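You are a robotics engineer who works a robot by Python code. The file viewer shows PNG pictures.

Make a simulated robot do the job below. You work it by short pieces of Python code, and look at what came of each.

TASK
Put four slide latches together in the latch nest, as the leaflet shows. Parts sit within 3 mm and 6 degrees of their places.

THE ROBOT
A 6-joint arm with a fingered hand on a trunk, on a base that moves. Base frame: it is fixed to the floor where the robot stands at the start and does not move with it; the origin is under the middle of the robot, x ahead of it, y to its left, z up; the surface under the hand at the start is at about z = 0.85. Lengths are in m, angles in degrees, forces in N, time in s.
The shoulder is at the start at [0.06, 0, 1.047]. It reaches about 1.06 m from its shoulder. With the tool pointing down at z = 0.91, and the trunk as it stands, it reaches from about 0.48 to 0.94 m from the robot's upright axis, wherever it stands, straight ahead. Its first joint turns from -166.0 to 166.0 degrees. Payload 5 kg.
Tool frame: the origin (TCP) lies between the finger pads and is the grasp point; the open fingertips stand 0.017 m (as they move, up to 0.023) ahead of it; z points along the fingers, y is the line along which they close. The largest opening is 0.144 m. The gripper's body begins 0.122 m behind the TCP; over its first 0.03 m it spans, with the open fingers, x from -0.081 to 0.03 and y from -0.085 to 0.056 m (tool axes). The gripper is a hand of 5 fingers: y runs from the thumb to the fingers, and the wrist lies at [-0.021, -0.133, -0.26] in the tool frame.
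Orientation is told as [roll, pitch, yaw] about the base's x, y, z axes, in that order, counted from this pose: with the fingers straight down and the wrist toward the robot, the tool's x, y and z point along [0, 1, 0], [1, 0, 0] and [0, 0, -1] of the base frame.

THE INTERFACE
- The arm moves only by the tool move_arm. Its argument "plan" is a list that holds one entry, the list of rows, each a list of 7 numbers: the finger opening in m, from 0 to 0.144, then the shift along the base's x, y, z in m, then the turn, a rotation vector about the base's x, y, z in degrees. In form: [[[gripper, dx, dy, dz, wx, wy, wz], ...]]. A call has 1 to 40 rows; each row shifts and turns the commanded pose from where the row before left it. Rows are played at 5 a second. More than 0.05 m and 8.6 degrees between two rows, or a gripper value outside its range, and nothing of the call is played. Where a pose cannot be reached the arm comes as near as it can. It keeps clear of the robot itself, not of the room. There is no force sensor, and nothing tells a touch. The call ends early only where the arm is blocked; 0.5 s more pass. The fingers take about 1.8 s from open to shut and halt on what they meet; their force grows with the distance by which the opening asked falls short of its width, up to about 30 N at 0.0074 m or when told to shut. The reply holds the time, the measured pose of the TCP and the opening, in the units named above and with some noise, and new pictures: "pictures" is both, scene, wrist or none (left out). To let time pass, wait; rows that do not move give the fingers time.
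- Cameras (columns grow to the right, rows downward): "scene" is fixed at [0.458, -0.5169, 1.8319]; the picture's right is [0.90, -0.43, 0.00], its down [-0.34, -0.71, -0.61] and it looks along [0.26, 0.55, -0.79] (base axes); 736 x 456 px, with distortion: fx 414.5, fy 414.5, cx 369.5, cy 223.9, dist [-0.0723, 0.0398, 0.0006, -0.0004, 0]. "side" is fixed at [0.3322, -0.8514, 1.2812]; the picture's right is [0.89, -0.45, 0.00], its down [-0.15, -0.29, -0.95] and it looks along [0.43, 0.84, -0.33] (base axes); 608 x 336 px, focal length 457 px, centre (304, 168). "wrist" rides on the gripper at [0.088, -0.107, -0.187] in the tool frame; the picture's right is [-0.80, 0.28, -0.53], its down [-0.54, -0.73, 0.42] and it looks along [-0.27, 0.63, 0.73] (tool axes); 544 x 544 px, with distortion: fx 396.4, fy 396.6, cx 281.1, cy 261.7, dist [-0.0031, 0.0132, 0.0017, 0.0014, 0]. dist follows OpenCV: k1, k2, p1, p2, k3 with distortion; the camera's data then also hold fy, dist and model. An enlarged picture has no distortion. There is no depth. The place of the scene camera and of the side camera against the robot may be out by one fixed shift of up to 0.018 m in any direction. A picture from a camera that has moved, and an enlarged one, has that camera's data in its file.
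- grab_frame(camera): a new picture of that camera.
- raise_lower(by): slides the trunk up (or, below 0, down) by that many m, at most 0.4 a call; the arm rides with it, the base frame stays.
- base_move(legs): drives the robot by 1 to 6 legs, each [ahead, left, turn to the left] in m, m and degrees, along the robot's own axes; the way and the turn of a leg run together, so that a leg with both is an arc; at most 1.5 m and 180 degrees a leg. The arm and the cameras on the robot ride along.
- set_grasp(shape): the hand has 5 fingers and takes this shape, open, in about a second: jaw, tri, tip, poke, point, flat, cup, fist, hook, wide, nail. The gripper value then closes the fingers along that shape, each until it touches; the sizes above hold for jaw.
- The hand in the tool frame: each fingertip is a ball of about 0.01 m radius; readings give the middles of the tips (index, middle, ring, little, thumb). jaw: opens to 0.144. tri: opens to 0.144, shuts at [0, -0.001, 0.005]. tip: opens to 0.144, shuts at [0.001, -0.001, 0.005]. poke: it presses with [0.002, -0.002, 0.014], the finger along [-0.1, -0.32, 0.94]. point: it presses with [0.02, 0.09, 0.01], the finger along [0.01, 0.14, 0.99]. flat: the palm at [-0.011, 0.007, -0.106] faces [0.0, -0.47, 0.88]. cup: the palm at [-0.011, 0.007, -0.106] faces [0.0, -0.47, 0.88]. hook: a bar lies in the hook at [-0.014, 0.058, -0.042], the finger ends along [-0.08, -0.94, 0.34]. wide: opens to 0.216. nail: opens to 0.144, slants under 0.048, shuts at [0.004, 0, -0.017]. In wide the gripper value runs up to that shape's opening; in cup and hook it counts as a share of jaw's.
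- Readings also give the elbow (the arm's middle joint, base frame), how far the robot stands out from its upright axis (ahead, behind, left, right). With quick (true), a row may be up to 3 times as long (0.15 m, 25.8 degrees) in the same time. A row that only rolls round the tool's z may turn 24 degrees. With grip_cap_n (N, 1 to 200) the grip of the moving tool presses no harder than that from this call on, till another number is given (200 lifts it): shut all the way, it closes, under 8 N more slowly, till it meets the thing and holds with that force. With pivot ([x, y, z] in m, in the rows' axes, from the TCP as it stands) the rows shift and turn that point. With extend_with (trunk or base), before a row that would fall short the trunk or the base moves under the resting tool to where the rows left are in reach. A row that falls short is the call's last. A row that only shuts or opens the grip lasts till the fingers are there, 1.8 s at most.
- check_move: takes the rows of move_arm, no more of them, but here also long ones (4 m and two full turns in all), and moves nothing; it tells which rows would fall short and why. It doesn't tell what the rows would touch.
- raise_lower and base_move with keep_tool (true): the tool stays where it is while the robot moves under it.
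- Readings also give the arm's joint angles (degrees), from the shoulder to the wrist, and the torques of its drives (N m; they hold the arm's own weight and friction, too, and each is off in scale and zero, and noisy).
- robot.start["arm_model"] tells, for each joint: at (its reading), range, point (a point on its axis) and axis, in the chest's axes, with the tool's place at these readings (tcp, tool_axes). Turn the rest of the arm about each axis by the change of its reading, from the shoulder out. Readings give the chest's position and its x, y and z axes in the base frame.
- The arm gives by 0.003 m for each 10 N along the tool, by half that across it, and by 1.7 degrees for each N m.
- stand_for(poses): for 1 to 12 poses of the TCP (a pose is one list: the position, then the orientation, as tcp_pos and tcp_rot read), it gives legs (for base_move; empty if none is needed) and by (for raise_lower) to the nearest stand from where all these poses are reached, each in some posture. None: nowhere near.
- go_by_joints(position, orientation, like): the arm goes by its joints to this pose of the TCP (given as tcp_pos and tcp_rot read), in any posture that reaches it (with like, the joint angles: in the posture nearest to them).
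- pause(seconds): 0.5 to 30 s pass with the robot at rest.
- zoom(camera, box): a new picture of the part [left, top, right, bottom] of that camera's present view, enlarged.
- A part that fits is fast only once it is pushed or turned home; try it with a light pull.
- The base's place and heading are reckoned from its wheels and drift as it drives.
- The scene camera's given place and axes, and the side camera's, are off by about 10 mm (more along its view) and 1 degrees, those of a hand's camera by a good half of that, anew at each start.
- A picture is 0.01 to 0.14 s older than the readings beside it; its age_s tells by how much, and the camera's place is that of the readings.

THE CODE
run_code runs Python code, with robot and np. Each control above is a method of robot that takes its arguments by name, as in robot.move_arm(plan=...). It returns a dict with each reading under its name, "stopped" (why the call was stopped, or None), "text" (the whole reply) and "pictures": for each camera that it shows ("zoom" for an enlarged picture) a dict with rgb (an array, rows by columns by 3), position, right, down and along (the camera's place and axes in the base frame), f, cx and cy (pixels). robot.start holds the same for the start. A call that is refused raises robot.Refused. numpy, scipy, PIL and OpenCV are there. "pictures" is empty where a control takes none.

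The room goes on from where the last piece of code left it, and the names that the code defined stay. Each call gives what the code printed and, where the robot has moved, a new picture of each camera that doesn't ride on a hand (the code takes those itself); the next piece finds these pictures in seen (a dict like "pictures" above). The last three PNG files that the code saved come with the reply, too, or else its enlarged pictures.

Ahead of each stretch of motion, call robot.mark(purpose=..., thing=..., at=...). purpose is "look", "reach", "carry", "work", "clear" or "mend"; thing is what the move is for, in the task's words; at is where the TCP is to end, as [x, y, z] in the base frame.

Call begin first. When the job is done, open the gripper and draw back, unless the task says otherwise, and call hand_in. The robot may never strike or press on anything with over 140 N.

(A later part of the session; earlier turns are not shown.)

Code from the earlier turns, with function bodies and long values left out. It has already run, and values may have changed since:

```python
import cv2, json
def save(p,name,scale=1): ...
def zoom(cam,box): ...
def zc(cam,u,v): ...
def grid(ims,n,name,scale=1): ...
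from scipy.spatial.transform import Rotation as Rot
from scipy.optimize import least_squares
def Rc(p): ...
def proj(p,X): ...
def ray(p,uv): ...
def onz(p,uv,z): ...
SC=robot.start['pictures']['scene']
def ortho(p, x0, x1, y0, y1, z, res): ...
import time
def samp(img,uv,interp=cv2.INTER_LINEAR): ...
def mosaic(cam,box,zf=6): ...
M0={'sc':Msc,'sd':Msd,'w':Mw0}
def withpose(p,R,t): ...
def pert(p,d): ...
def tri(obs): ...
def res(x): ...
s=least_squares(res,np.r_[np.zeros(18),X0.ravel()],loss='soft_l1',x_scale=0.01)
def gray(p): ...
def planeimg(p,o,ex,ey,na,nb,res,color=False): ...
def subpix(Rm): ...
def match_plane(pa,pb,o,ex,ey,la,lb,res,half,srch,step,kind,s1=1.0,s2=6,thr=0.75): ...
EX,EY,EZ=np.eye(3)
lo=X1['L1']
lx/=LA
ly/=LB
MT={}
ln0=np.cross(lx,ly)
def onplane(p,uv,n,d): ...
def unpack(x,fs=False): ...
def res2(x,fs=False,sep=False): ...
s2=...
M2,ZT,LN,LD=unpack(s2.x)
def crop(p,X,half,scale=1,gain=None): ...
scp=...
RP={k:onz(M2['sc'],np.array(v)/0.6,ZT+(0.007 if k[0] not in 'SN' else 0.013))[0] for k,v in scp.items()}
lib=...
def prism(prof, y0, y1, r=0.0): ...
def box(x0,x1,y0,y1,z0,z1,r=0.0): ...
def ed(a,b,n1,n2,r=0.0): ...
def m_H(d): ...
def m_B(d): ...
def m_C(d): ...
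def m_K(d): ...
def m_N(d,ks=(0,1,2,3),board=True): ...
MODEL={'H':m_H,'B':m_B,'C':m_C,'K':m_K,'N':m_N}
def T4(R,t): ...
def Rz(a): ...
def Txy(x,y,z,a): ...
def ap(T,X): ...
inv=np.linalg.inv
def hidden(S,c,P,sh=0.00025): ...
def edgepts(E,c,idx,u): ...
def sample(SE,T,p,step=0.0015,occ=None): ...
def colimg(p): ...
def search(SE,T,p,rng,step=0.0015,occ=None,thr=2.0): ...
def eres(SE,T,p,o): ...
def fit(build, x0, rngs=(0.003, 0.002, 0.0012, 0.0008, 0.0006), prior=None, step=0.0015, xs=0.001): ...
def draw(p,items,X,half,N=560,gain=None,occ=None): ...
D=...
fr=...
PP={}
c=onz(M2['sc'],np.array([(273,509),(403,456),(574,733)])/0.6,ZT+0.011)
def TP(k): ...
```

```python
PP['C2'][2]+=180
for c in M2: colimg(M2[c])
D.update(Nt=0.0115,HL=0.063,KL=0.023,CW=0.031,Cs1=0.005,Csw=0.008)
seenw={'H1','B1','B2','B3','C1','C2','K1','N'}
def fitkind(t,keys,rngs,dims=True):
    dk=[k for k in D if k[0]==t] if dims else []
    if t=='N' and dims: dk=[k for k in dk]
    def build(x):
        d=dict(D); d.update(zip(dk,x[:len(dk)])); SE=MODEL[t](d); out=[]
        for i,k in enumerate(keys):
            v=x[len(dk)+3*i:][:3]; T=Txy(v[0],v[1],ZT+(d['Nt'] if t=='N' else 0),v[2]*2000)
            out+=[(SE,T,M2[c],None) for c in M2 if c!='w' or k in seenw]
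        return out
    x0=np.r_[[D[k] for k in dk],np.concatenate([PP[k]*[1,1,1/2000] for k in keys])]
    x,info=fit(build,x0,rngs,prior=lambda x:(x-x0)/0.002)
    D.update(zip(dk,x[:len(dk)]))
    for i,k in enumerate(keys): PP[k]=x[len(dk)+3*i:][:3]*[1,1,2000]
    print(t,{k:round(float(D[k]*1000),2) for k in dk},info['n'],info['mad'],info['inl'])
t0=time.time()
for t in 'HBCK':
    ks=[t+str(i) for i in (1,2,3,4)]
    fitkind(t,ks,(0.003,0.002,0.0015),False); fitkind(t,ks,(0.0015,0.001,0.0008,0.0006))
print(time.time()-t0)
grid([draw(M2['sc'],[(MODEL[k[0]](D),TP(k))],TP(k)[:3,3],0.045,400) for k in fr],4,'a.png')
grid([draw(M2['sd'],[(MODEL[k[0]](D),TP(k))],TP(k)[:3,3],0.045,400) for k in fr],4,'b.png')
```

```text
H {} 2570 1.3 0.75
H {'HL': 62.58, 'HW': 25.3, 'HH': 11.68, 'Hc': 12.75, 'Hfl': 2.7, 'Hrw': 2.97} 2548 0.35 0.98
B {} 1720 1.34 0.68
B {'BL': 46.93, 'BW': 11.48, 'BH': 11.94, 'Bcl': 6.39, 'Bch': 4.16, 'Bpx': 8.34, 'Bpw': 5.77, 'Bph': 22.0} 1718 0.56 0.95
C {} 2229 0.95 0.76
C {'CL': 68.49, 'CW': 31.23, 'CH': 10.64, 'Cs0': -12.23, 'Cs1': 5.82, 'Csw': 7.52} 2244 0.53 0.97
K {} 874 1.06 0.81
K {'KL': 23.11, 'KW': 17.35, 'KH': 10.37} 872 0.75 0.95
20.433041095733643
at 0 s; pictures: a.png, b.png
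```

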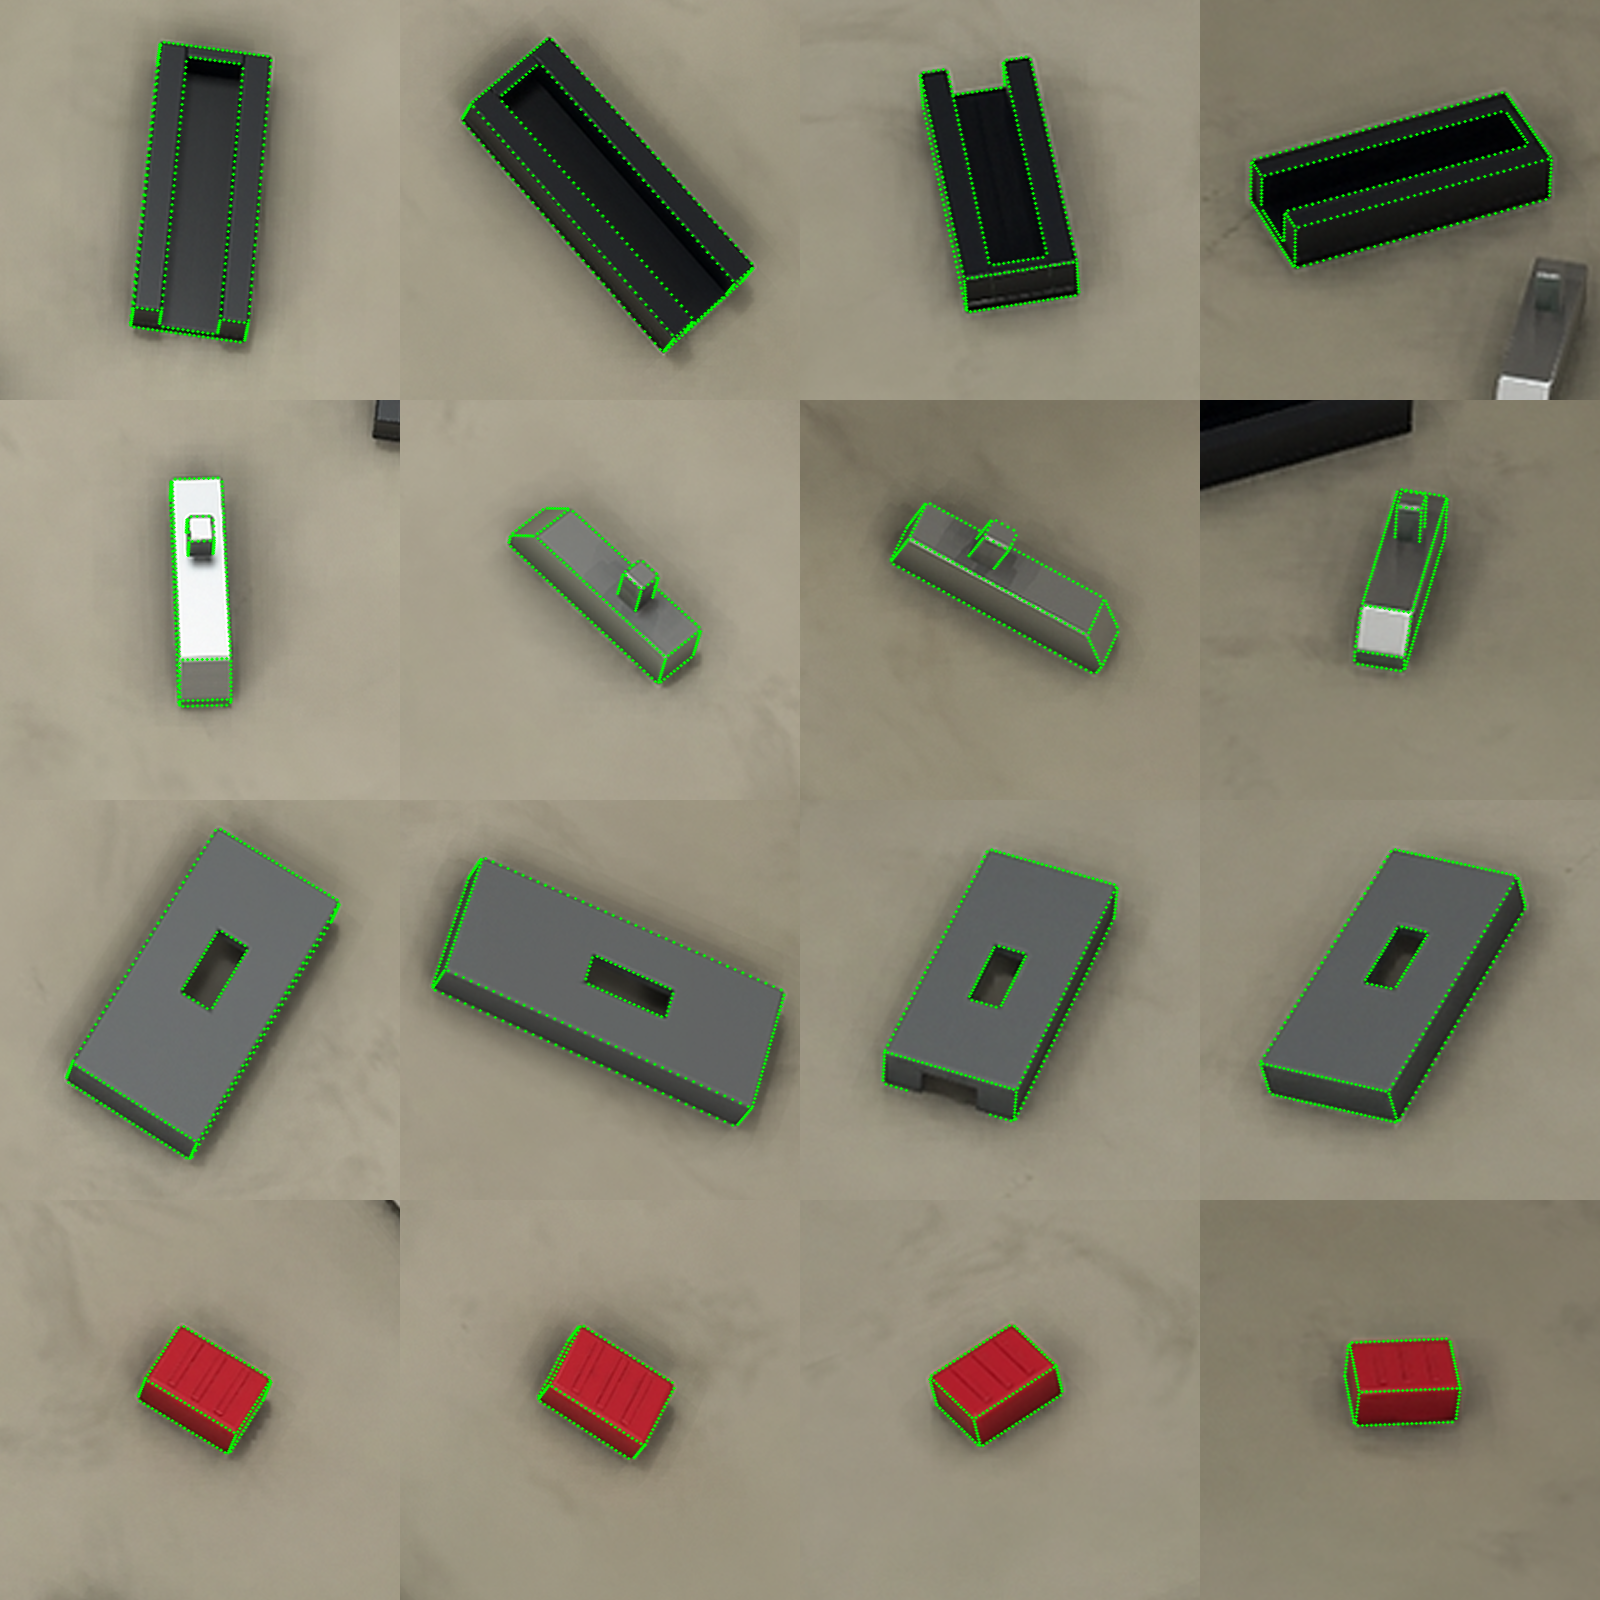

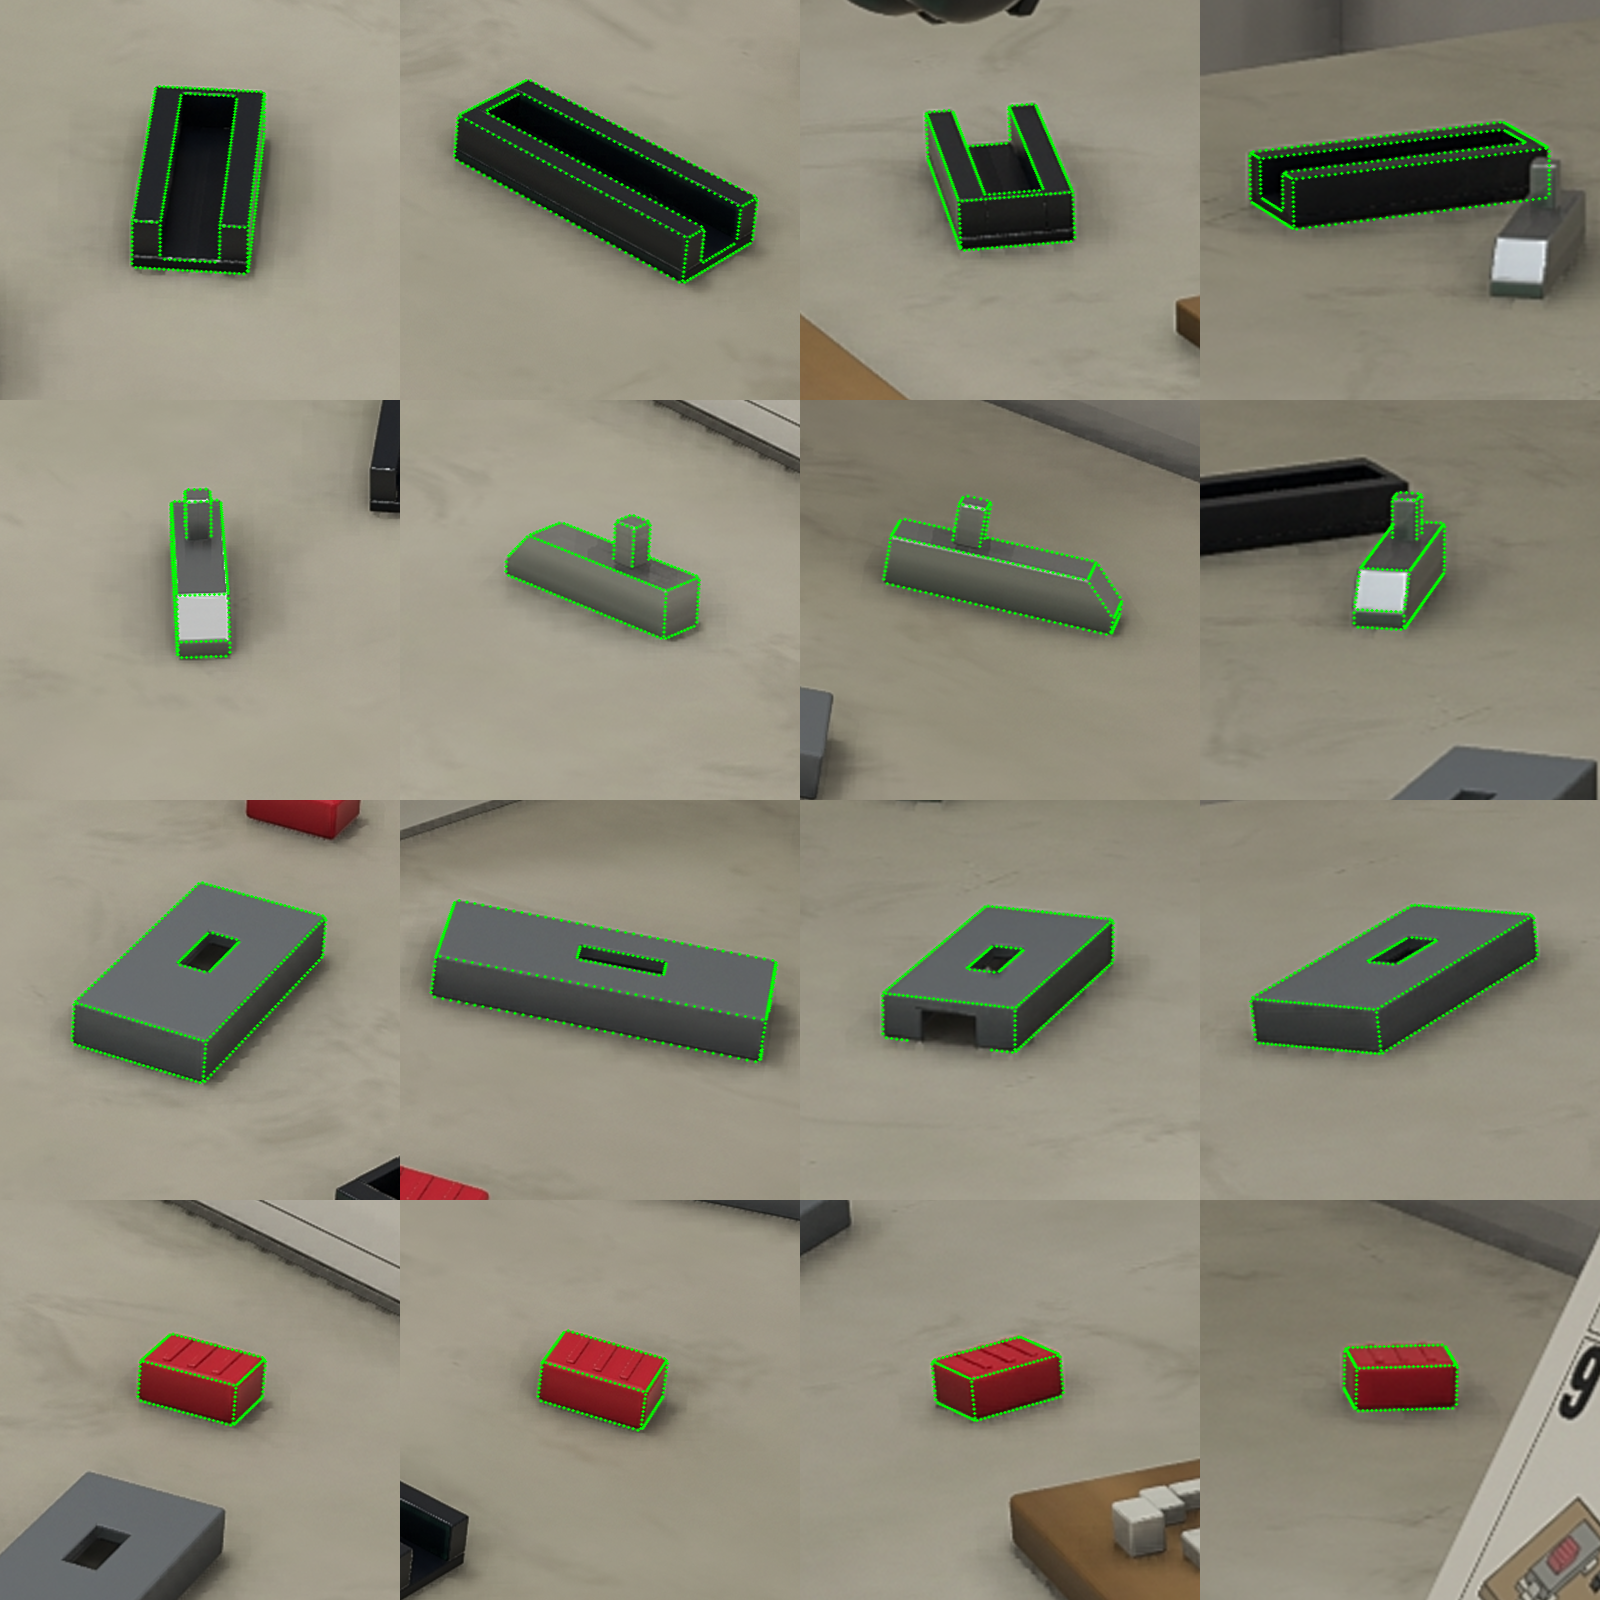

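```python
t0=time.time()
fitkind('N',['N'],(0.002,0.0015),False); fitkind('N',['N'],(0.0015,0.001,0.0007,0.0006))
print(time.time()-t0)
for k in PP: print(k,PP[k])
TN=TP('N')
grid([draw(M2[c],[(m_N(D),TN)],ap(TN,[0,-0.102,0]),0.055,800) for c in M2]+[draw(M2['sc'],[(m_N(D),TN)],ap(TN,[0,0.102,0]),0.055,800)],2,'a.png')
```

```text
N {} 2630 2.59 0.45
N {'Np': 68.52, 'Na0': 18.33, 'Na1': 31.6, 'Nw': 13.18, 'Nw2': 19.61, 'Nh': 4.99, 'Nl': 32.03, 'Nl2': 38.84, 'Nf0': 7.38, 'Nf1': 19.58, 'Nrw': 9.77, 'Ns0': -48.09, 'Ns1': -40.53, 'Nsw': 5.86, 'Nsh': 8.84, 'Nx0': -58.46, 'Nx1': 58.39, 'Ny': 146.65, 'Nt': 11.61} 2989 0.64 0.91
7.433679580688477
H1 [ 0.7062 -0.2051 56.4403]
H2 [  0.8055  -0.3718 101.3085]
H3 [   0.7435    0.2664 -103.6424]
H4 [ 1.001   0.5041 -2.6543]
B1 [ 0.6261 -0.2403 66.207 ]
B2 [  0.879   -0.0945 -75.6813]
B3 [  1.1317  -0.3009 118.4875]
B4 [ 1.0029  0.4398 51.329 ]
C1 [   0.8235   -0.253  -150.7257]
C2 [  1.0103  -0.3104 126.3234]
C3 [ 0.9323  0.273  42.7651]
C4 [   0.534     0.4203 -131.1661]
K1 [  0.9025  -0.1905 -61.5542]
K2 [  0.8974  -0.3655 -61.7953]
K3 [ 0.5713  0.2959 17.6534]
K4 [  1.0907   0.4037 -21.7672]
N [0.62   0.0642 3.4988]
at 0 s; pictures: a.png
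```

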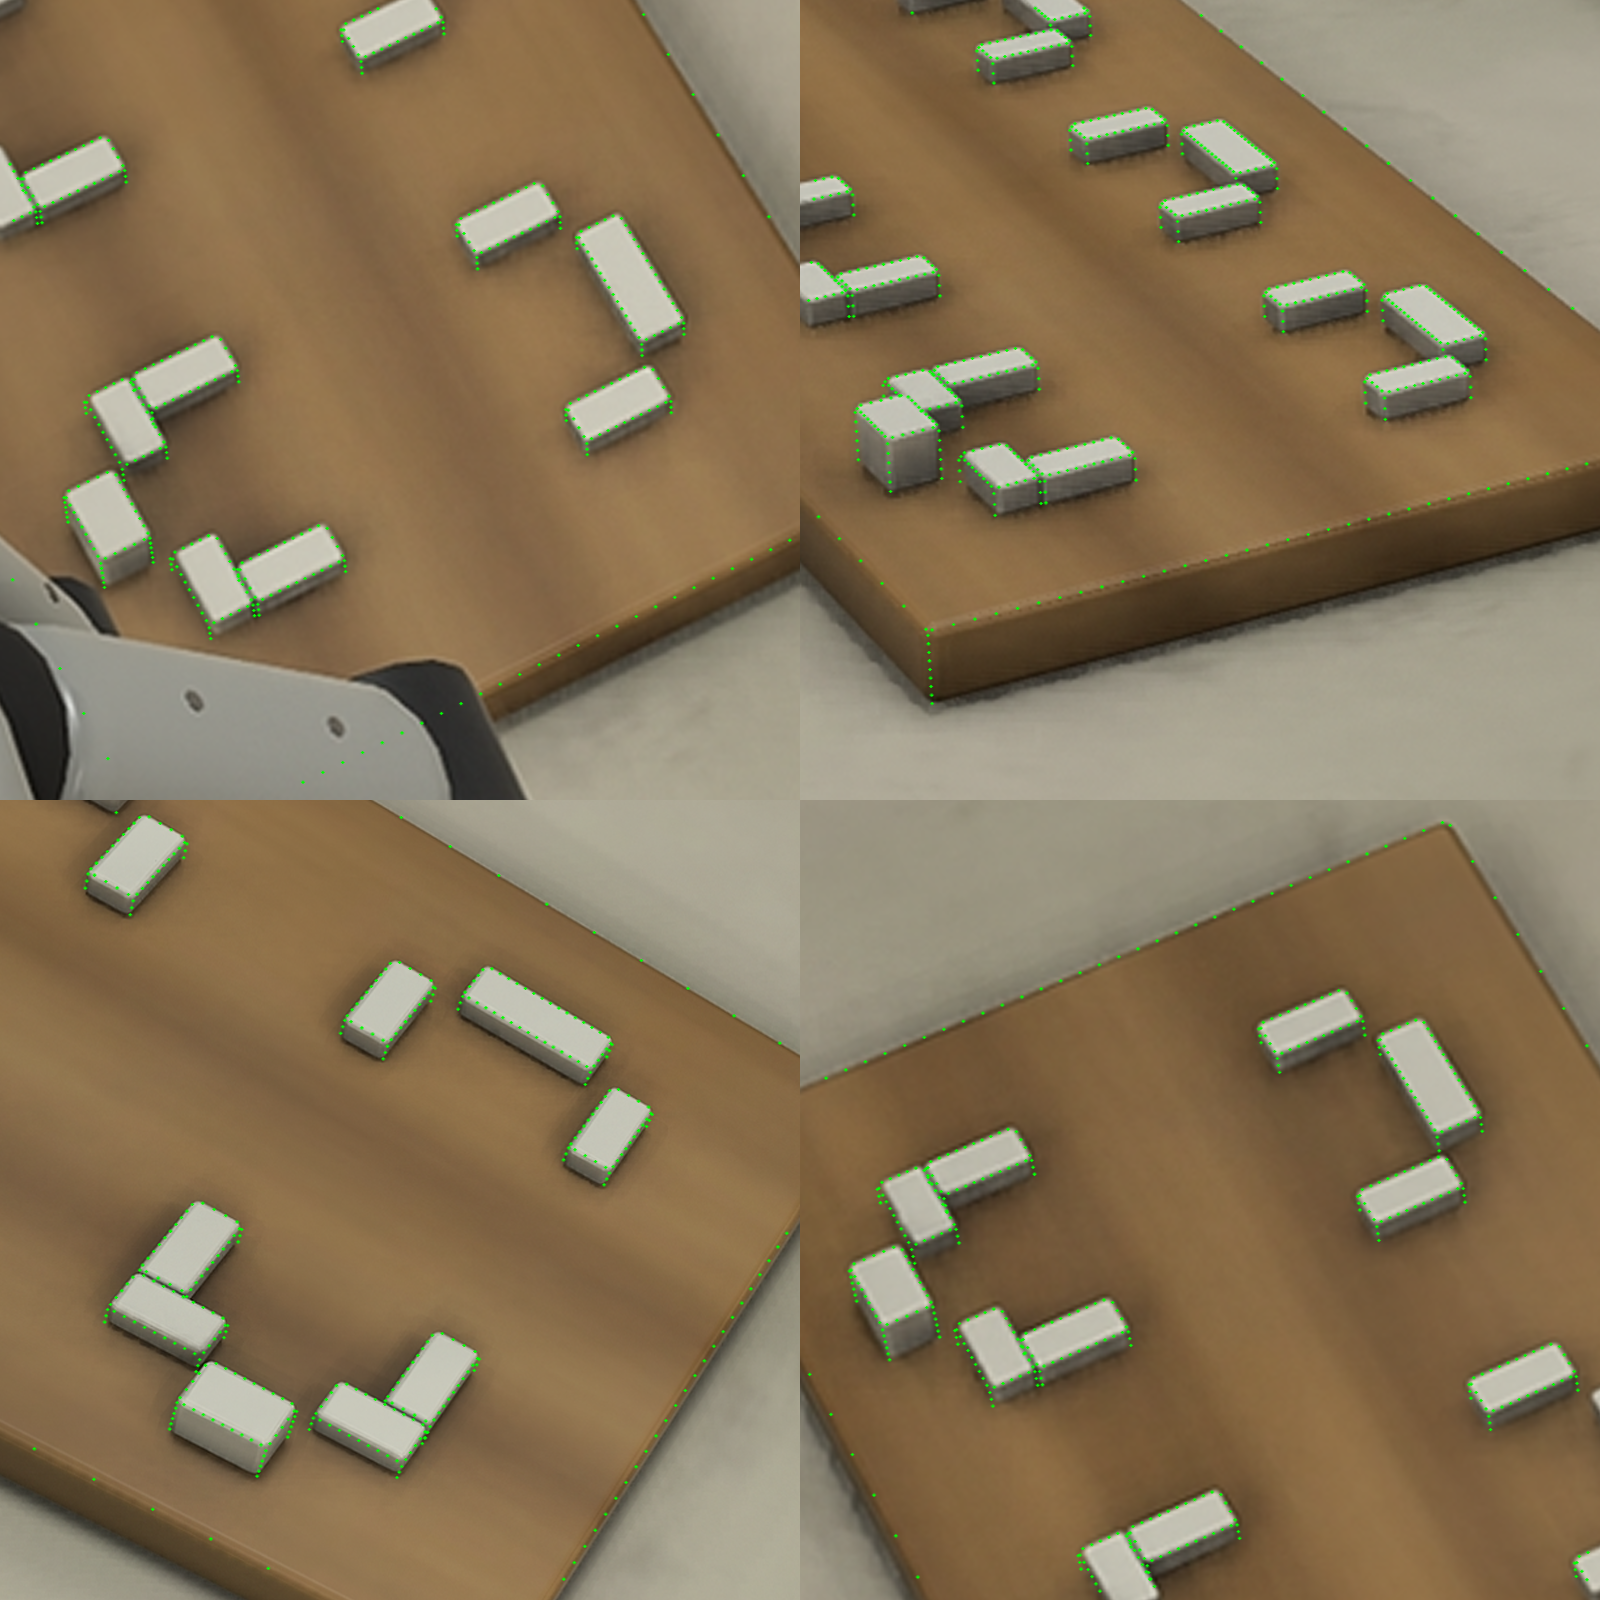

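```python
AM=robot.start['arm_model']
JI=[0,1,3,4,5,6]
AX=np.array(AM['axis'])[JI]; AX/=np.linalg.norm(AX,axis=1)[:,None]; AP=np.array(AM['point'])[JI]; Q0=np.array(AM['at'])[JI]; QR=np.array(AM['range'])[JI]
U,_,Vt=np.linalg.svd(np.array(AM['tool_axes']).T); TT0=T4(U@Vt,AM['tcp'])
R0=np.array([[0,1,0],[1,0,0],[0,0,-1.]]).T
def fk(q,full=False):
    T=np.eye(4); P=[];A=[]
    for a,p,d in zip(AX,AP,np.radians(q-Q0)):
        P.append(ap(T,p)); A.append(T[:3,:3]@a); R=cv2.Rodrigues(a*d)[0]; T=T@T4(R,p-R@p)
    T=T@TT0
    return (T,np.array(P),np.array(A)) if full else T
def ik(Tc,q,it=60):
    q=np.array(q,float)
    for i in range(it):
        T,P,A=fk(q,True); e=np.r_[Tc[:3,3]-T[:3,3],0.3*cv2.Rodrigues(Tc[:3,:3]@T[:3,:3].T)[0][:,0]]
        if np.abs(e).max()<1e-5: break
        J=np.r_[np.cross(A,T[:3,3]-P).T,0.3*A.T]; dq=np.degrees(np.linalg.solve(J.T@J+1e-4*np.eye(6),J.T@e))
        q=np.clip(q+dq*min(1,15/np.abs(dq).max()),QR[:,0],QR[:,1])
    return q,np.linalg.norm(e)
def Ttool(p,yaw,pitch=0,roll=0): return T4(Rz(yaw)@Rot.from_euler('xy',[roll,pitch],degrees=True).as_matrix()@R0,p)
def follow(Ta,Tb,q,chest,dyaw=None,n=12):
    rv=Rot.from_matrix(Tb[:3,:3]@Ta[:3,:3].T).as_rotvec(); worst=0
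    for s in np.linspace(0,1,n+1)[1:]:
        T=T4(Rot.from_rotvec(rv*s).as_matrix()@Ta[:3,:3],Ta[:3,3]*(1-s)+Tb[:3,3]*s); q,e=ik(inv(chest)@T,q); worst=max(worst,e)
    return q,e,worst
CH0=T4(np.eye(3),[0.001,0,1.047]); TS=CH0@TT0
for yaw in (0,93.5,-86.5):
    ok=[]
    for x in np.arange(0.25,1.05,0.02):
        q,e,wv=follow(TS,Ttool([x,0.06,0.885],yaw),Q0,CH0,n=8)
        if e<1e-4: ok.append((round(x,2),q.round(0)))
    print(yaw,ok[0],ok[len(ok)//2],ok[-1])
print('trunk corner',onz(pert(SC,s2.x[:6]),[(183,392),(168,352),(120,430)],0.88))
print('table front',onz(M2['sc'],np.array([(42,258),(528,1288)])/0.6,ZT))
z=zoom('scene',[0,250,300,456]); save(z,'a.png',2)
```

```text
0 (np.float64(0.49), array([ -7., -10., 144., -29.,  12.,  29.])) (np.float64(0.73), array([ -4.,  24., 101., -13.,  20.,   6.])) (np.float64(0.95), array([ -3.,  69.,  25., -18.,  57., -11.]))
93.5 (np.float64(0.31), array([  14.,  -12.,  146.,   17.,   77., -153.])) (np.float64(0.55), array([   8.,   23.,  104.,   17.,   80., -144.])) (np.float64(0.77), array([   6.,   62.,   38.,    3.,  106., -137.]))
-86.5 (np.float64(0.31), array([-41., -11., 145., -55.,  87., 118.])) (np.float64(0.57), array([-22.,  22., 106., -61.,  84., 103.])) (np.float64(0.81), array([-15.,  63.,  36., -71., 109.,  70.]))
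trunk corner [[ 0.2038 -0.1084  0.88  ]
 [ 0.1884 -0.0008  0.88  ]
 [ 0.0675 -0.1317  0.88  ]]
table front [[ 0.4509  0.5899  0.8597]
 [ 0.5091 -0.3852  0.8597]]
at 0 s; pictures: a.png
```

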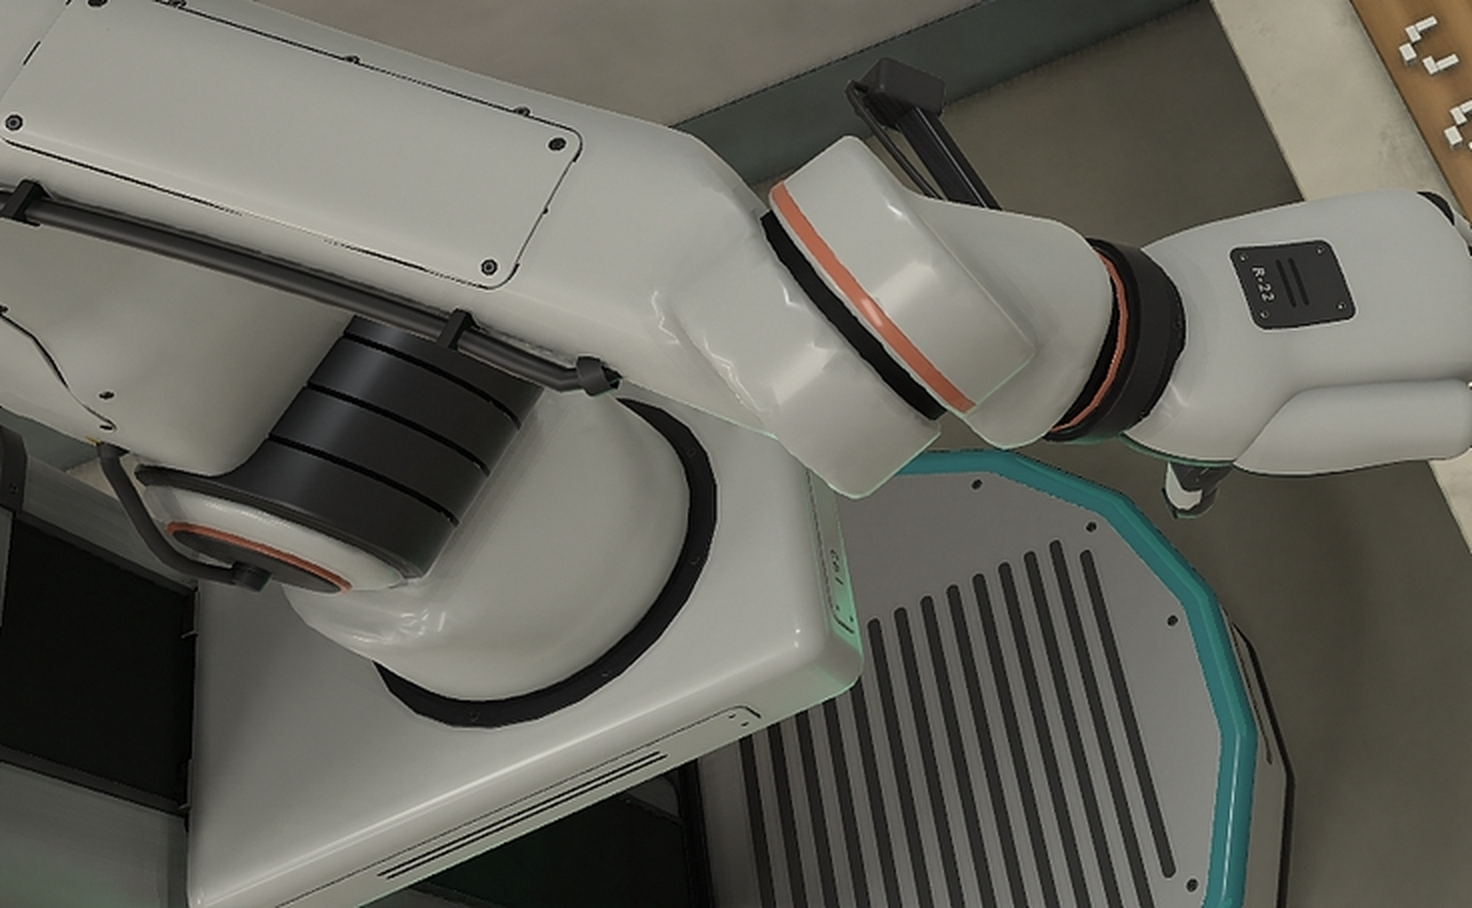

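```python
SH=np.array([0.0597,0,0.0003])
picks={'H1':-90,'H2':-90,'H3':90,'H4':90,'B1':-90,'B2':90,'B3':-90,'B4':-90,'C1':90,'C2':-90,'C3':-90,'C4':90,'K1':90,'K2':90,'K3':-90,'K4':90}
def reach(p,yaw,chest):
    T=inv(chest)@Ttool(p,yaw); Ta=Ttool([0.6,0,0],0); q,_=ik(Ta,[0,10,120,0,20,0])
    q,e,w=follow(Ta,T,q,np.eye(4),n=4); return q,e
def table(bx,by,dz,keys,hd=0):
    ch=T4(Rz(hd),[bx,by,1.047+dz]); out={}
    for k in keys:
        if k[0]=='N':
            p=ap(TN,[0,(2.5-int(k[1]))*D['Np'],0.025]); q,e=reach(p,3.5+(90 if k[2]=='+' else -90),ch)
        else: q,e=reach([*PP[k][:2],ZT+0.015],PP[k][2]+picks[k],ch)
        out[k]=f"{q[2]:.0f}/{q[4]:.0f}/{q[5]:.0f}" if e<1e-4 else f"X{e*1000:.0f}"
    return out
keys=['H4','B4','K4','B3','C2','N1+','N1-','N4+','N4-']
for dz in (-0.1,0,0.1):
  for bx,by in ((0.25,0.05),(0.25,-0.08),(0.23,0.2)):
    print(bx,by,dz,table(bx,by,dz,keys))
def pose6(p,yaw): return [float(v) for v in p]+[0.,0.,float(yaw)]
for k in ('B3','H4'):
    print(robot.stand_for(poses=[pose6([*PP[k][:2],0.875],PP[k][2]+picks[k])])['text'])
```

```text
0.25 0.05 -0.1 {'H4': 'X27', 'B4': '30/99/49', 'K4': 'X32', 'B3': 'X73', 'C2': 'X13', 'N1+': '131/87/-136', 'N1-': '125/108/101', 'N4+': '118/107/-167', 'N4-': '137/88/83'}
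0.25 -0.08 -0.1 {'H4': 'X74', 'B4': 'X59', 'K4': 'X70', 'B3': 'X26', 'C2': '55/79/-98', 'N1+': '128/71/-114', 'N1-': '108/116/106', 'N4+': '127/95/-148', 'N4-': '130/102/95'}
0.23 0.2 -0.1 {'H4': 'X1', 'B4': '62/77/57', 'K4': 'X25', 'B3': 'X158', 'C2': 'X102', 'N1+': '122/102/-159', 'N1-': '134/94/89', 'N4+': 'X55', 'N4-': '132/66/71'}
0.25 0.05 0 {'H4': 'X12', 'B4': '43/85/63', 'K4': 'X19', 'B3': 'X62', 'C2': '24/91/-106', 'N1+': '138/71/-142', 'N1-': '132/90/117', 'N4+': '125/90/-167', 'N4-': '145/71/102'}
0.25 -0.08 0 {'H4': 'X62', 'B4': 'X49', 'K4': 'X57', 'B3': 'X13', 'C2': '63/68/-102', 'N1+': '135/57/-124', 'N1-': '115/99/120', 'N4+': '134/79/-152', 'N4-': '138/84/112'}
0.23 0.2 0 {'H4': '36/86/-108', 'B4': '69/66/68', 'K4': 'X12', 'B3': 'X146', 'C2': 'X83', 'N1+': '129/85/-161', 'N1-': '142/77/106', 'N4+': 'X38', 'N4-': '139/52/91'}
0.25 0.05 0.1 {'H4': 'X7', 'B4': '46/77/72', 'K4': 'X16', 'B3': 'X57', 'C2': '30/81/-109', 'N1+': '141/57/-153', 'N1-': '135/73/132', 'N4+': '128/74/-170', 'N4-': 'X13'}
0.25 -0.08 0.1 {'H4': 'X60', 'B4': 'X47', 'K4': 'X53', 'B3': 'X10', 'C2': '65/60/-107', 'N1+': '138/47/-141', 'N1-': '117/83/131', 'N4+': '137/64/-160', 'N4-': '141/67/129'}
0.23 0.2 0.1 {'H4': '39/77/-111', 'B4': '70/58/79', 'K4': 'X7', 'B3': 'X145', 'C2': 'X88', 'N1+': '131/70/-165', 'N1-': '145/60/127', 'N4+': 'X32', 'N4-': '142/42/118'}
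legs: [[0.525, 0.0, 0.0]]
by: 0.1
legs: [[0.45, 0.075, 0.0]]
by: 0.1
at 0 s; pictures: scene, side
```

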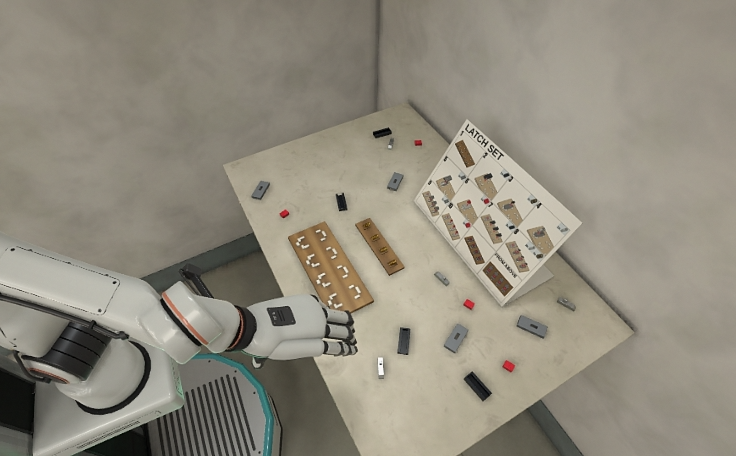

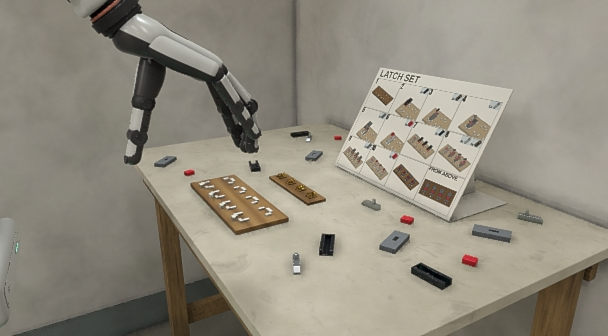

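```python
Tsc=T4(Rot.from_rotvec(s2.x[3:6]).as_matrix(),[0,0,0])
def fixcam(p,cam):
    r=M2['sc'] if cam=='scene' else M2['sd']
    q=withpose(p,Rc(r),r['position']); q['cam']=cam; return q
za=fixcam(zoom('side',[0,150,300,336]),'side'); save(za,'a.png',2)
zb=fixcam(zoom('scene',[0,330,220,456]),'scene'); save(zb,'b.png',2)
```

```text
at 0 s; pictures: a.png, b.png
```

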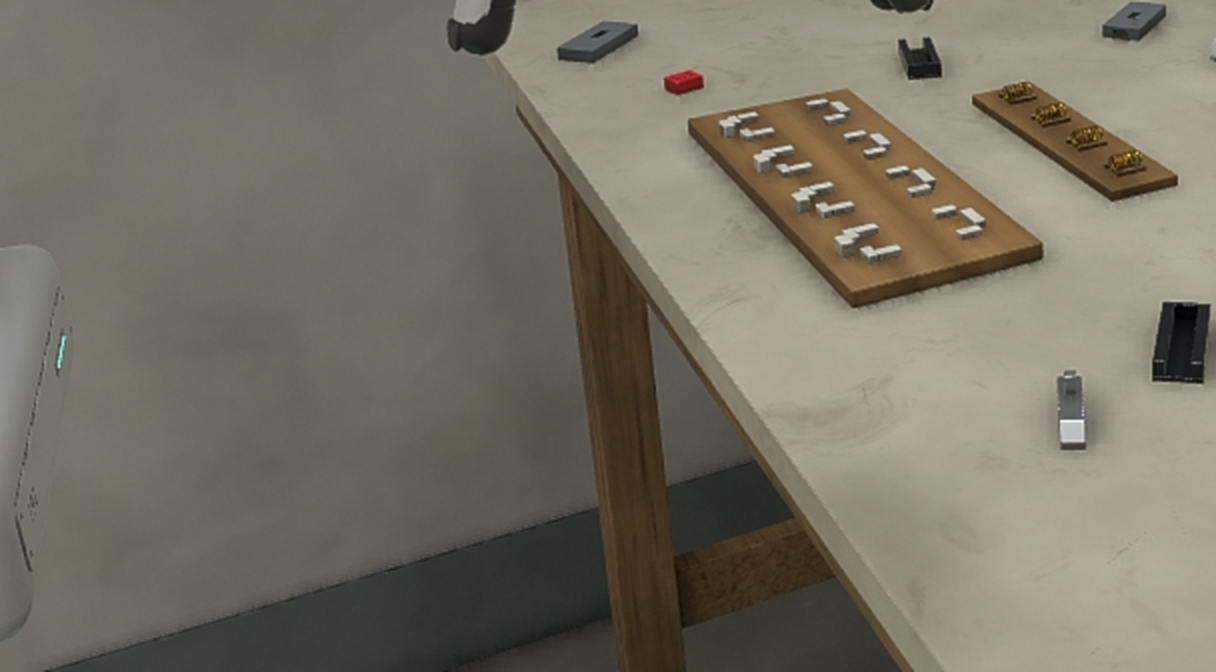

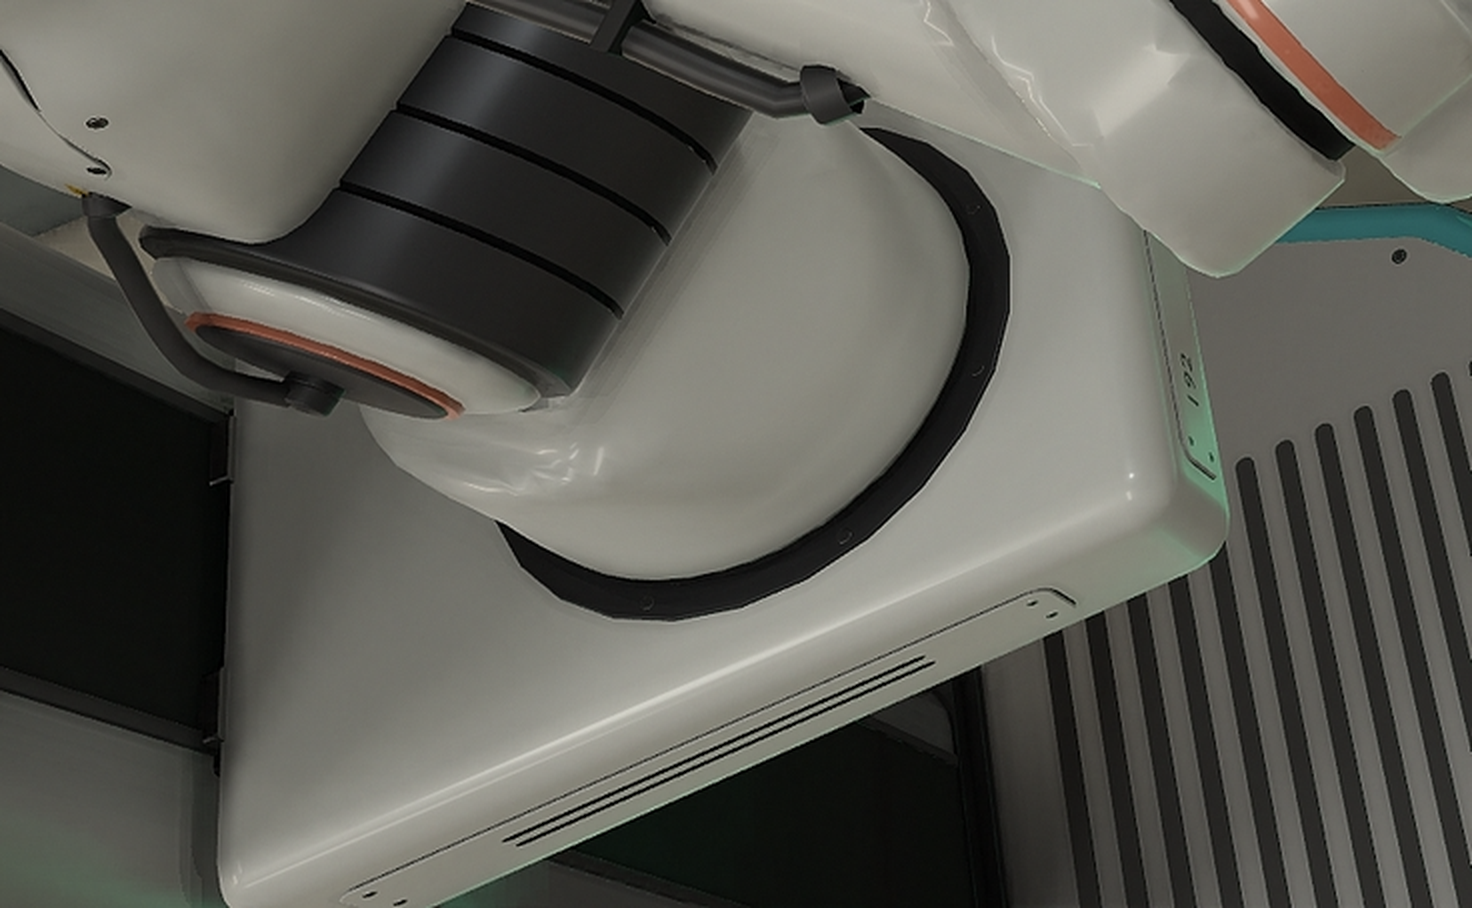

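```python
def trie(obs):
    X=tri(obs); return X,[np.round(proj(p,X)[0]-uv,1) for p,uv in obs]
h=lambda *a:np.array(a)/2
print('plate corner low',trie([(za,h(31,570)),(zb,h(1215,480))]))
print('plate corner top',trie([(za,h(16,520)),(zb,h(1187,462))]))
print('corner bottom',trie([(za,h(22,625)),(zb,h(1222,552))]))
print('top',onz(zb,[h(1165,490),h(1140,230),h(225,890)],0.88), 'side top-left',onz(za,[h(50,252)],0.88))
print('leg right-front foot',onz(M2['w'],np.array([(420,1356),(468,1376),(440,1305)])/0.5,0.0))
print('leg left: rays at x=0.49',[onplane(za,[h(*uv)],EX,0.49) for uv in ((565,190),(620,660),(685,660))])
print('table corners',onz(M2['sc'],np.array([(42,258),(690,37),(1509,853),(862,1293)])/0.6,ZT))
print(robot.check_move(plan=[[[0.14,0.2,0.3,-0.2,0,0,-86.5]]])['text'])
```

```text
plate corner low (array([ 0.1863, -0.0906,  0.8268]), [array([-0.4,  0. ]), array([ 0.4, -0.2])])
plate corner top (array([ 0.186 , -0.0921,  0.8539]), [array([-0.3,  0. ]), array([ 0.4, -0.1])])
corner bottom (array([ 0.1814, -0.111 ,  0.8135]), [array([-1.4,  0.1]), array([ 1.5, -0.6])])
top [[ 0.185  -0.1098  0.88  ]
 [ 0.1912 -0.0149  0.88  ]
 [-0.0957 -0.1071  0.88  ]] side top-left [[0.1865 0.1451 0.88  ]]
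leg right-front foot [[ 0.5734 -0.3934  0.    ]
 [ 0.5748 -0.4442  0.    ]
 [ 0.62   -0.3892  0.    ]]
leg left: rays at x=0.49 [array([[0.49  , 0.378 , 0.7638]]), array([[0.49  , 0.3967, 0.308 ]]), array([[0.49  , 0.0697, 0.5474]])]
table corners [[ 0.4509  0.5899  0.8597]
 [ 1.1723  0.6342  0.8597]
 [ 1.2378 -0.436   0.8597]
 [ 0.6833 -0.4707  0.8597]]
every row is in reach
fingertips at the last pose, as now bent (base frame): [[0.693, 0.018, 0.874], [0.668, 0.016, 0.873], [0.646, 0.013, 0.879], [0.623, 0.015, 0.905], [0.675, 0.181, 0.876]]
at 0 s; pictures: scene, side
```

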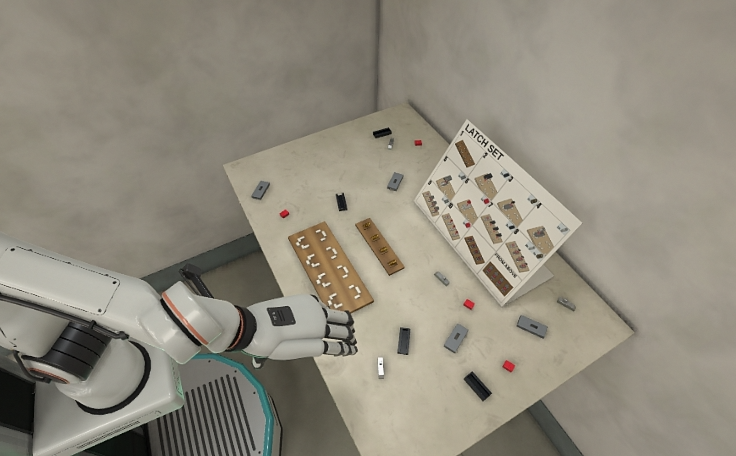

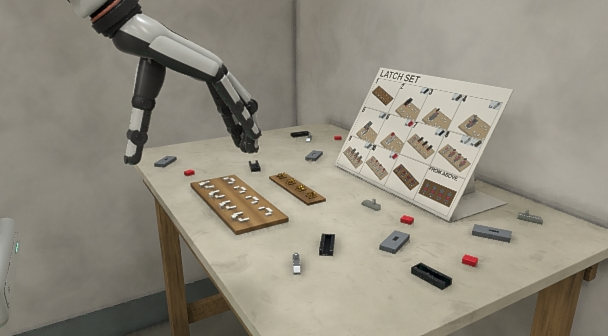

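```python
from scipy.interpolate import RegularGridInterpolator as RGI
RS=np.arange(0.16,0.96,0.02); YS=np.arange(-160,161,10.)
MARG={}
t0=time.time()
for dz in (0.0,0.08):
    Mg=np.full((len(RS),len(YS)),-30.)
    z=ZT+0.02-1.047-dz; i0=int(np.argmin(abs(RS-0.56))); j0=len(YS)//2
    qc,_=ik(Ttool([0.06+RS[i0],0,z],0),[0,10,120,0,20,0])
    for js in (range(j0,len(YS)),range(j0,-1,-1)):
        qy=qc
        for j in js:
            qy,e=ik(Ttool([0.06+RS[i0],0,z],YS[j]),qy,25)
            for iis in (range(i0,len(RS)),range(i0,-1,-1)):
                q=qy
                for i in iis:
                    q,e=ik(Ttool([0.06+RS[i],0,z],YS[j]),q,25)
                    if e>2e-4: break
                    Mg[i,j]=min(147-q[2],(q[2]-15)/3,(172-abs(q[5]))/1.5)
    MARG[dz]=RGI((RS,YS),Mg,bounds_error=False,fill_value=-30)
print(time.time()-t0)
def marg(p,yaw,sh,dz):
    d=np.array(p[:2])-sh; r=np.hypot(d[...,0],d[...,1]); a=(yaw-np.degrees(np.arctan2(d[...,1],d[...,0]))+180)%360-180
    return MARG[dz](np.stack([r,a],-1))
SX,SY=np.meshgrid(np.arange(0.06,0.45,0.01),np.arange(-0.16,0.28,0.01),indexing='ij'); SHG=np.stack([SX,SY],-1)
NP={i:ap(TN,[0,(2.5-i)*D['Np'],0]) for i in (1,2,3,4)}
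def mk(k,dz,sg=None): return marg(PP[k][:2],PP[k][2]+(sg or picks[k]),SHG,dz)
def mn(i,sg,dz): return marg(NP[i][:2],3.5+sg,SHG,dz)
import itertools
def setm(groups,dz):
    tot=np.full(SX.shape,99.)
    for keys,pockets in groups:
        best=np.full(SX.shape,-99.)
        for perm in itertools.permutations(pockets,len(keys)):
            m=np.full(SX.shape,99.)
            for k,i in zip(keys,perm):
                m=np.minimum(m,np.maximum(*[np.minimum(mk(k,dz,s),mn(i,s if k[0]!='K' else s,dz)) if k[0]!='K' else np.minimum(mk(k,dz,s),np.maximum(mn(i,90,dz),mn(i,-90,dz))) for s in (90,-90)]))
            best=np.maximum(best,m)
        tot=np.minimum(tot,best)
    i=np.unravel_index(tot.argmax(),tot.shape); return SHG[i],round(tot[i],1)
for dz in MARG:
    print('dz',dz)
    print('right first',setm([([k],[1]) for k in ('H1','B3','C2','K2')],dz),setm([(ks,[2,3,4]) for ks in (['H2','H3','H4'],['B1','B2','B4'],['C1','C3','C4'],['K1','K3','K4'])],dz))
    print('left first',setm([([k],[1]) for k in ('H4','B4','C3','K4')],dz),setm([(ks,[2,3,4]) for ks in (['H2','H3','H1'],['B1','B2','B3'],['C1','C2','C4'],['K1','K3','K2'])],dz))
    print('one',setm([(ks,[1,2,3,4]) for ks in (['H4'],['B3','B4'],['C2'],['K4'])],dz))
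```

```text
4.451390027999878
dz 0.0
right first (array([ 0.3 , -0.14]), np.float64(-11.9)) (array([0.36, 0.02]), np.float64(2.8))
left first (array([0.33, 0.11]), np.float64(5.1)) (array([0.37, 0.03]), np.float64(-17.7))
one (array([ 0.38, -0.01]), np.float64(4.2))
dz 0.08
right first (array([ 0.33, -0.16]), np.float64(10.8)) (array([0.34, 0.04]), np.float64(-1.1))
left first (array([0.39, 0.28]), np.float64(9.4)) (array([0.4 , 0.03]), np.float64(-30.0))
one (array([ 0.37, -0.01]), np.float64(4.7))
at 0 s; pictures: none, as the robot has not moved
```

```python
for dz in MARG:
    print('dz',dz)
    print('L',setm([(['K4'],[1]),(['C3'],[1]),(['H2','H3','H4'],[2,3,4]),(['B2','B4'],[2,3,4])],dz))
    print('L2',setm([(['K4'],[1]),(['C3'],[1]),(['H2','H3','H4'],[2,3,4]),(['B4'],[2,3,4])],dz))
    print('L3',setm([(['K4'],[1]),(['C3'],[1]),(['B4'],[1]),(['H4'],[2,3,4])],dz))
    print('R',setm([(['B3'],[2,3,4]),(['C1','C2','C4'],[2,3,4]),(['K1','K2','K3'],[2,3,4])],dz))
    print('R2',setm([(['B3','B2'],[2,3,4]),(['C1','C2','C4'],[2,3,4]),(['K1','K2','K3'],[2,3,4])],dz))
def show(sh,dz):
    sh=np.array(sh); print(sh,dz,{k:round(float(marg(PP[k][:2],PP[k][2]+picks[k],sh,dz)[0])) for k in picks},{f'{i}{"+" if s>0 else "-"}':round(float(marg(NP[i][:2],3.5+s,sh,dz)[0])) for i in NP for s in (90,-90)},
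     {f'S{i}{"+" if s>0 else "-"}':round(float(marg(RP[f'S{i}'][:2],3.5+s,sh,dz)[0])) for i in NP for s in (90,-90)})
show([0.06,0],0.0); show([0.32,0.10],0.0); show([0.33,-0.16],0.08); show([0.33,-0.16],0.0)
```

```text
dz 0.0
L (array([0.36, 0.  ]), np.float64(3.9))
L2 (array([0.36, 0.  ]), np.float64(3.9))
L3 (array([0.34, 0.09]), np.float64(6.2))
R (array([ 0.33, -0.16]), np.float64(9.6))
R2 (array([ 0.33, -0.16]), np.float64(9.6))
dz 0.08
L (array([0.35, 0.01]), np.float64(3.5))
L2 (array([0.35, 0.01]), np.float64(3.5))
L3 (array([0.39, 0.28]), np.float64(9.4))
R (array([ 0.33, -0.16]), np.float64(10.8))
R2 (array([ 0.32, -0.16]), np.float64(9.1))
[0.06 0.  ] 0.0 {'H1': 28, 'H2': 6, 'H3': 23, 'H4': -30, 'B1': 32, 'B2': 13, 'B3': -30, 'B4': -30, 'C1': 15, 'C2': -30, 'C3': -30, 'C4': 23, 'K1': -30, 'K2': -30, 'K3': 23, 'K4': -30} {'1+': 25, '1-': 24, '2+': 22, '2-': 26, '3+': 18, '3-': 27, '4+': 14, '4-': 28} {'S1+': 6, 'S1-': 9, 'S2+': 6, 'S2-': 11, 'S3+': 5, 'S3-': 13, 'S4+': -8, 'S4-': 14}
[0.32 0.1 ] 0.0 {'H1': 13, 'H2': 22, 'H3': 9, 'H4': 5, 'B1': 12, 'B2': 31, 'B3': -30, 'B4': 15, 'C1': 32, 'C2': -23, 'C3': 27, 'C4': 20, 'K1': 24, 'K2': 11, 'K3': 14, 'K4': -6} {'1+': 8, '1-': 8, '2+': 8, '2-': 1, '3+': 4, '3-': -19, '4+': -23, '4-': -24} {'S1+': 16, 'S1-': 30, 'S2+': 13, 'S2-': 27, 'S3+': 11, 'S3-': 26, 'S4+': 8, 'S4-': 25}
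[ 0.33 -0.16] 0.08 {'H1': -30, 'H2': 24, 'H3': 31, 'H4': -30, 'B1': -30, 'B2': 22, 'B3': 11, 'B4': -30, 'C1': 19, 'C2': 22, 'C3': 13, 'C4': 20, 'K1': 32, 'K2': 29, 'K3': 24, 'K4': -30} {'1+': 12, '1-': 28, '2+': 8, '2-': 27, '3+': 5, '3-': 20, '4+': 5, '4-': 12} {'S1+': 32, 'S1-': 25, 'S2+': 32, 'S2-': 27, 'S3+': 32, 'S3-': 29, 'S4+': 31, 'S4-': 31}
[ 0.33 -0.16] 0.0 {'H1': -30, 'H2': 26, 'H3': 30, 'H4': -30, 'B1': -30, 'B2': 24, 'B3': 10, 'B4': -30, 'C1': 21, 'C2': 21, 'C3': 12, 'C4': 19, 'K1': 32, 'K2': 28, 'K3': 24, 'K4': -30} {'1+': 14, '1-': 30, '2+': 10, '2-': 31, '3+': 7, '3-': 22, '4+': 7, '4-': 14} {'S1+': 31, 'S1-': 24, 'S2+': 31, 'S2-': 27, 'S3+': 27, 'S3-': 29, 'S4+': 24, 'S4-': 30}
at 0 s; pictures: none, as the robot has not moved
```

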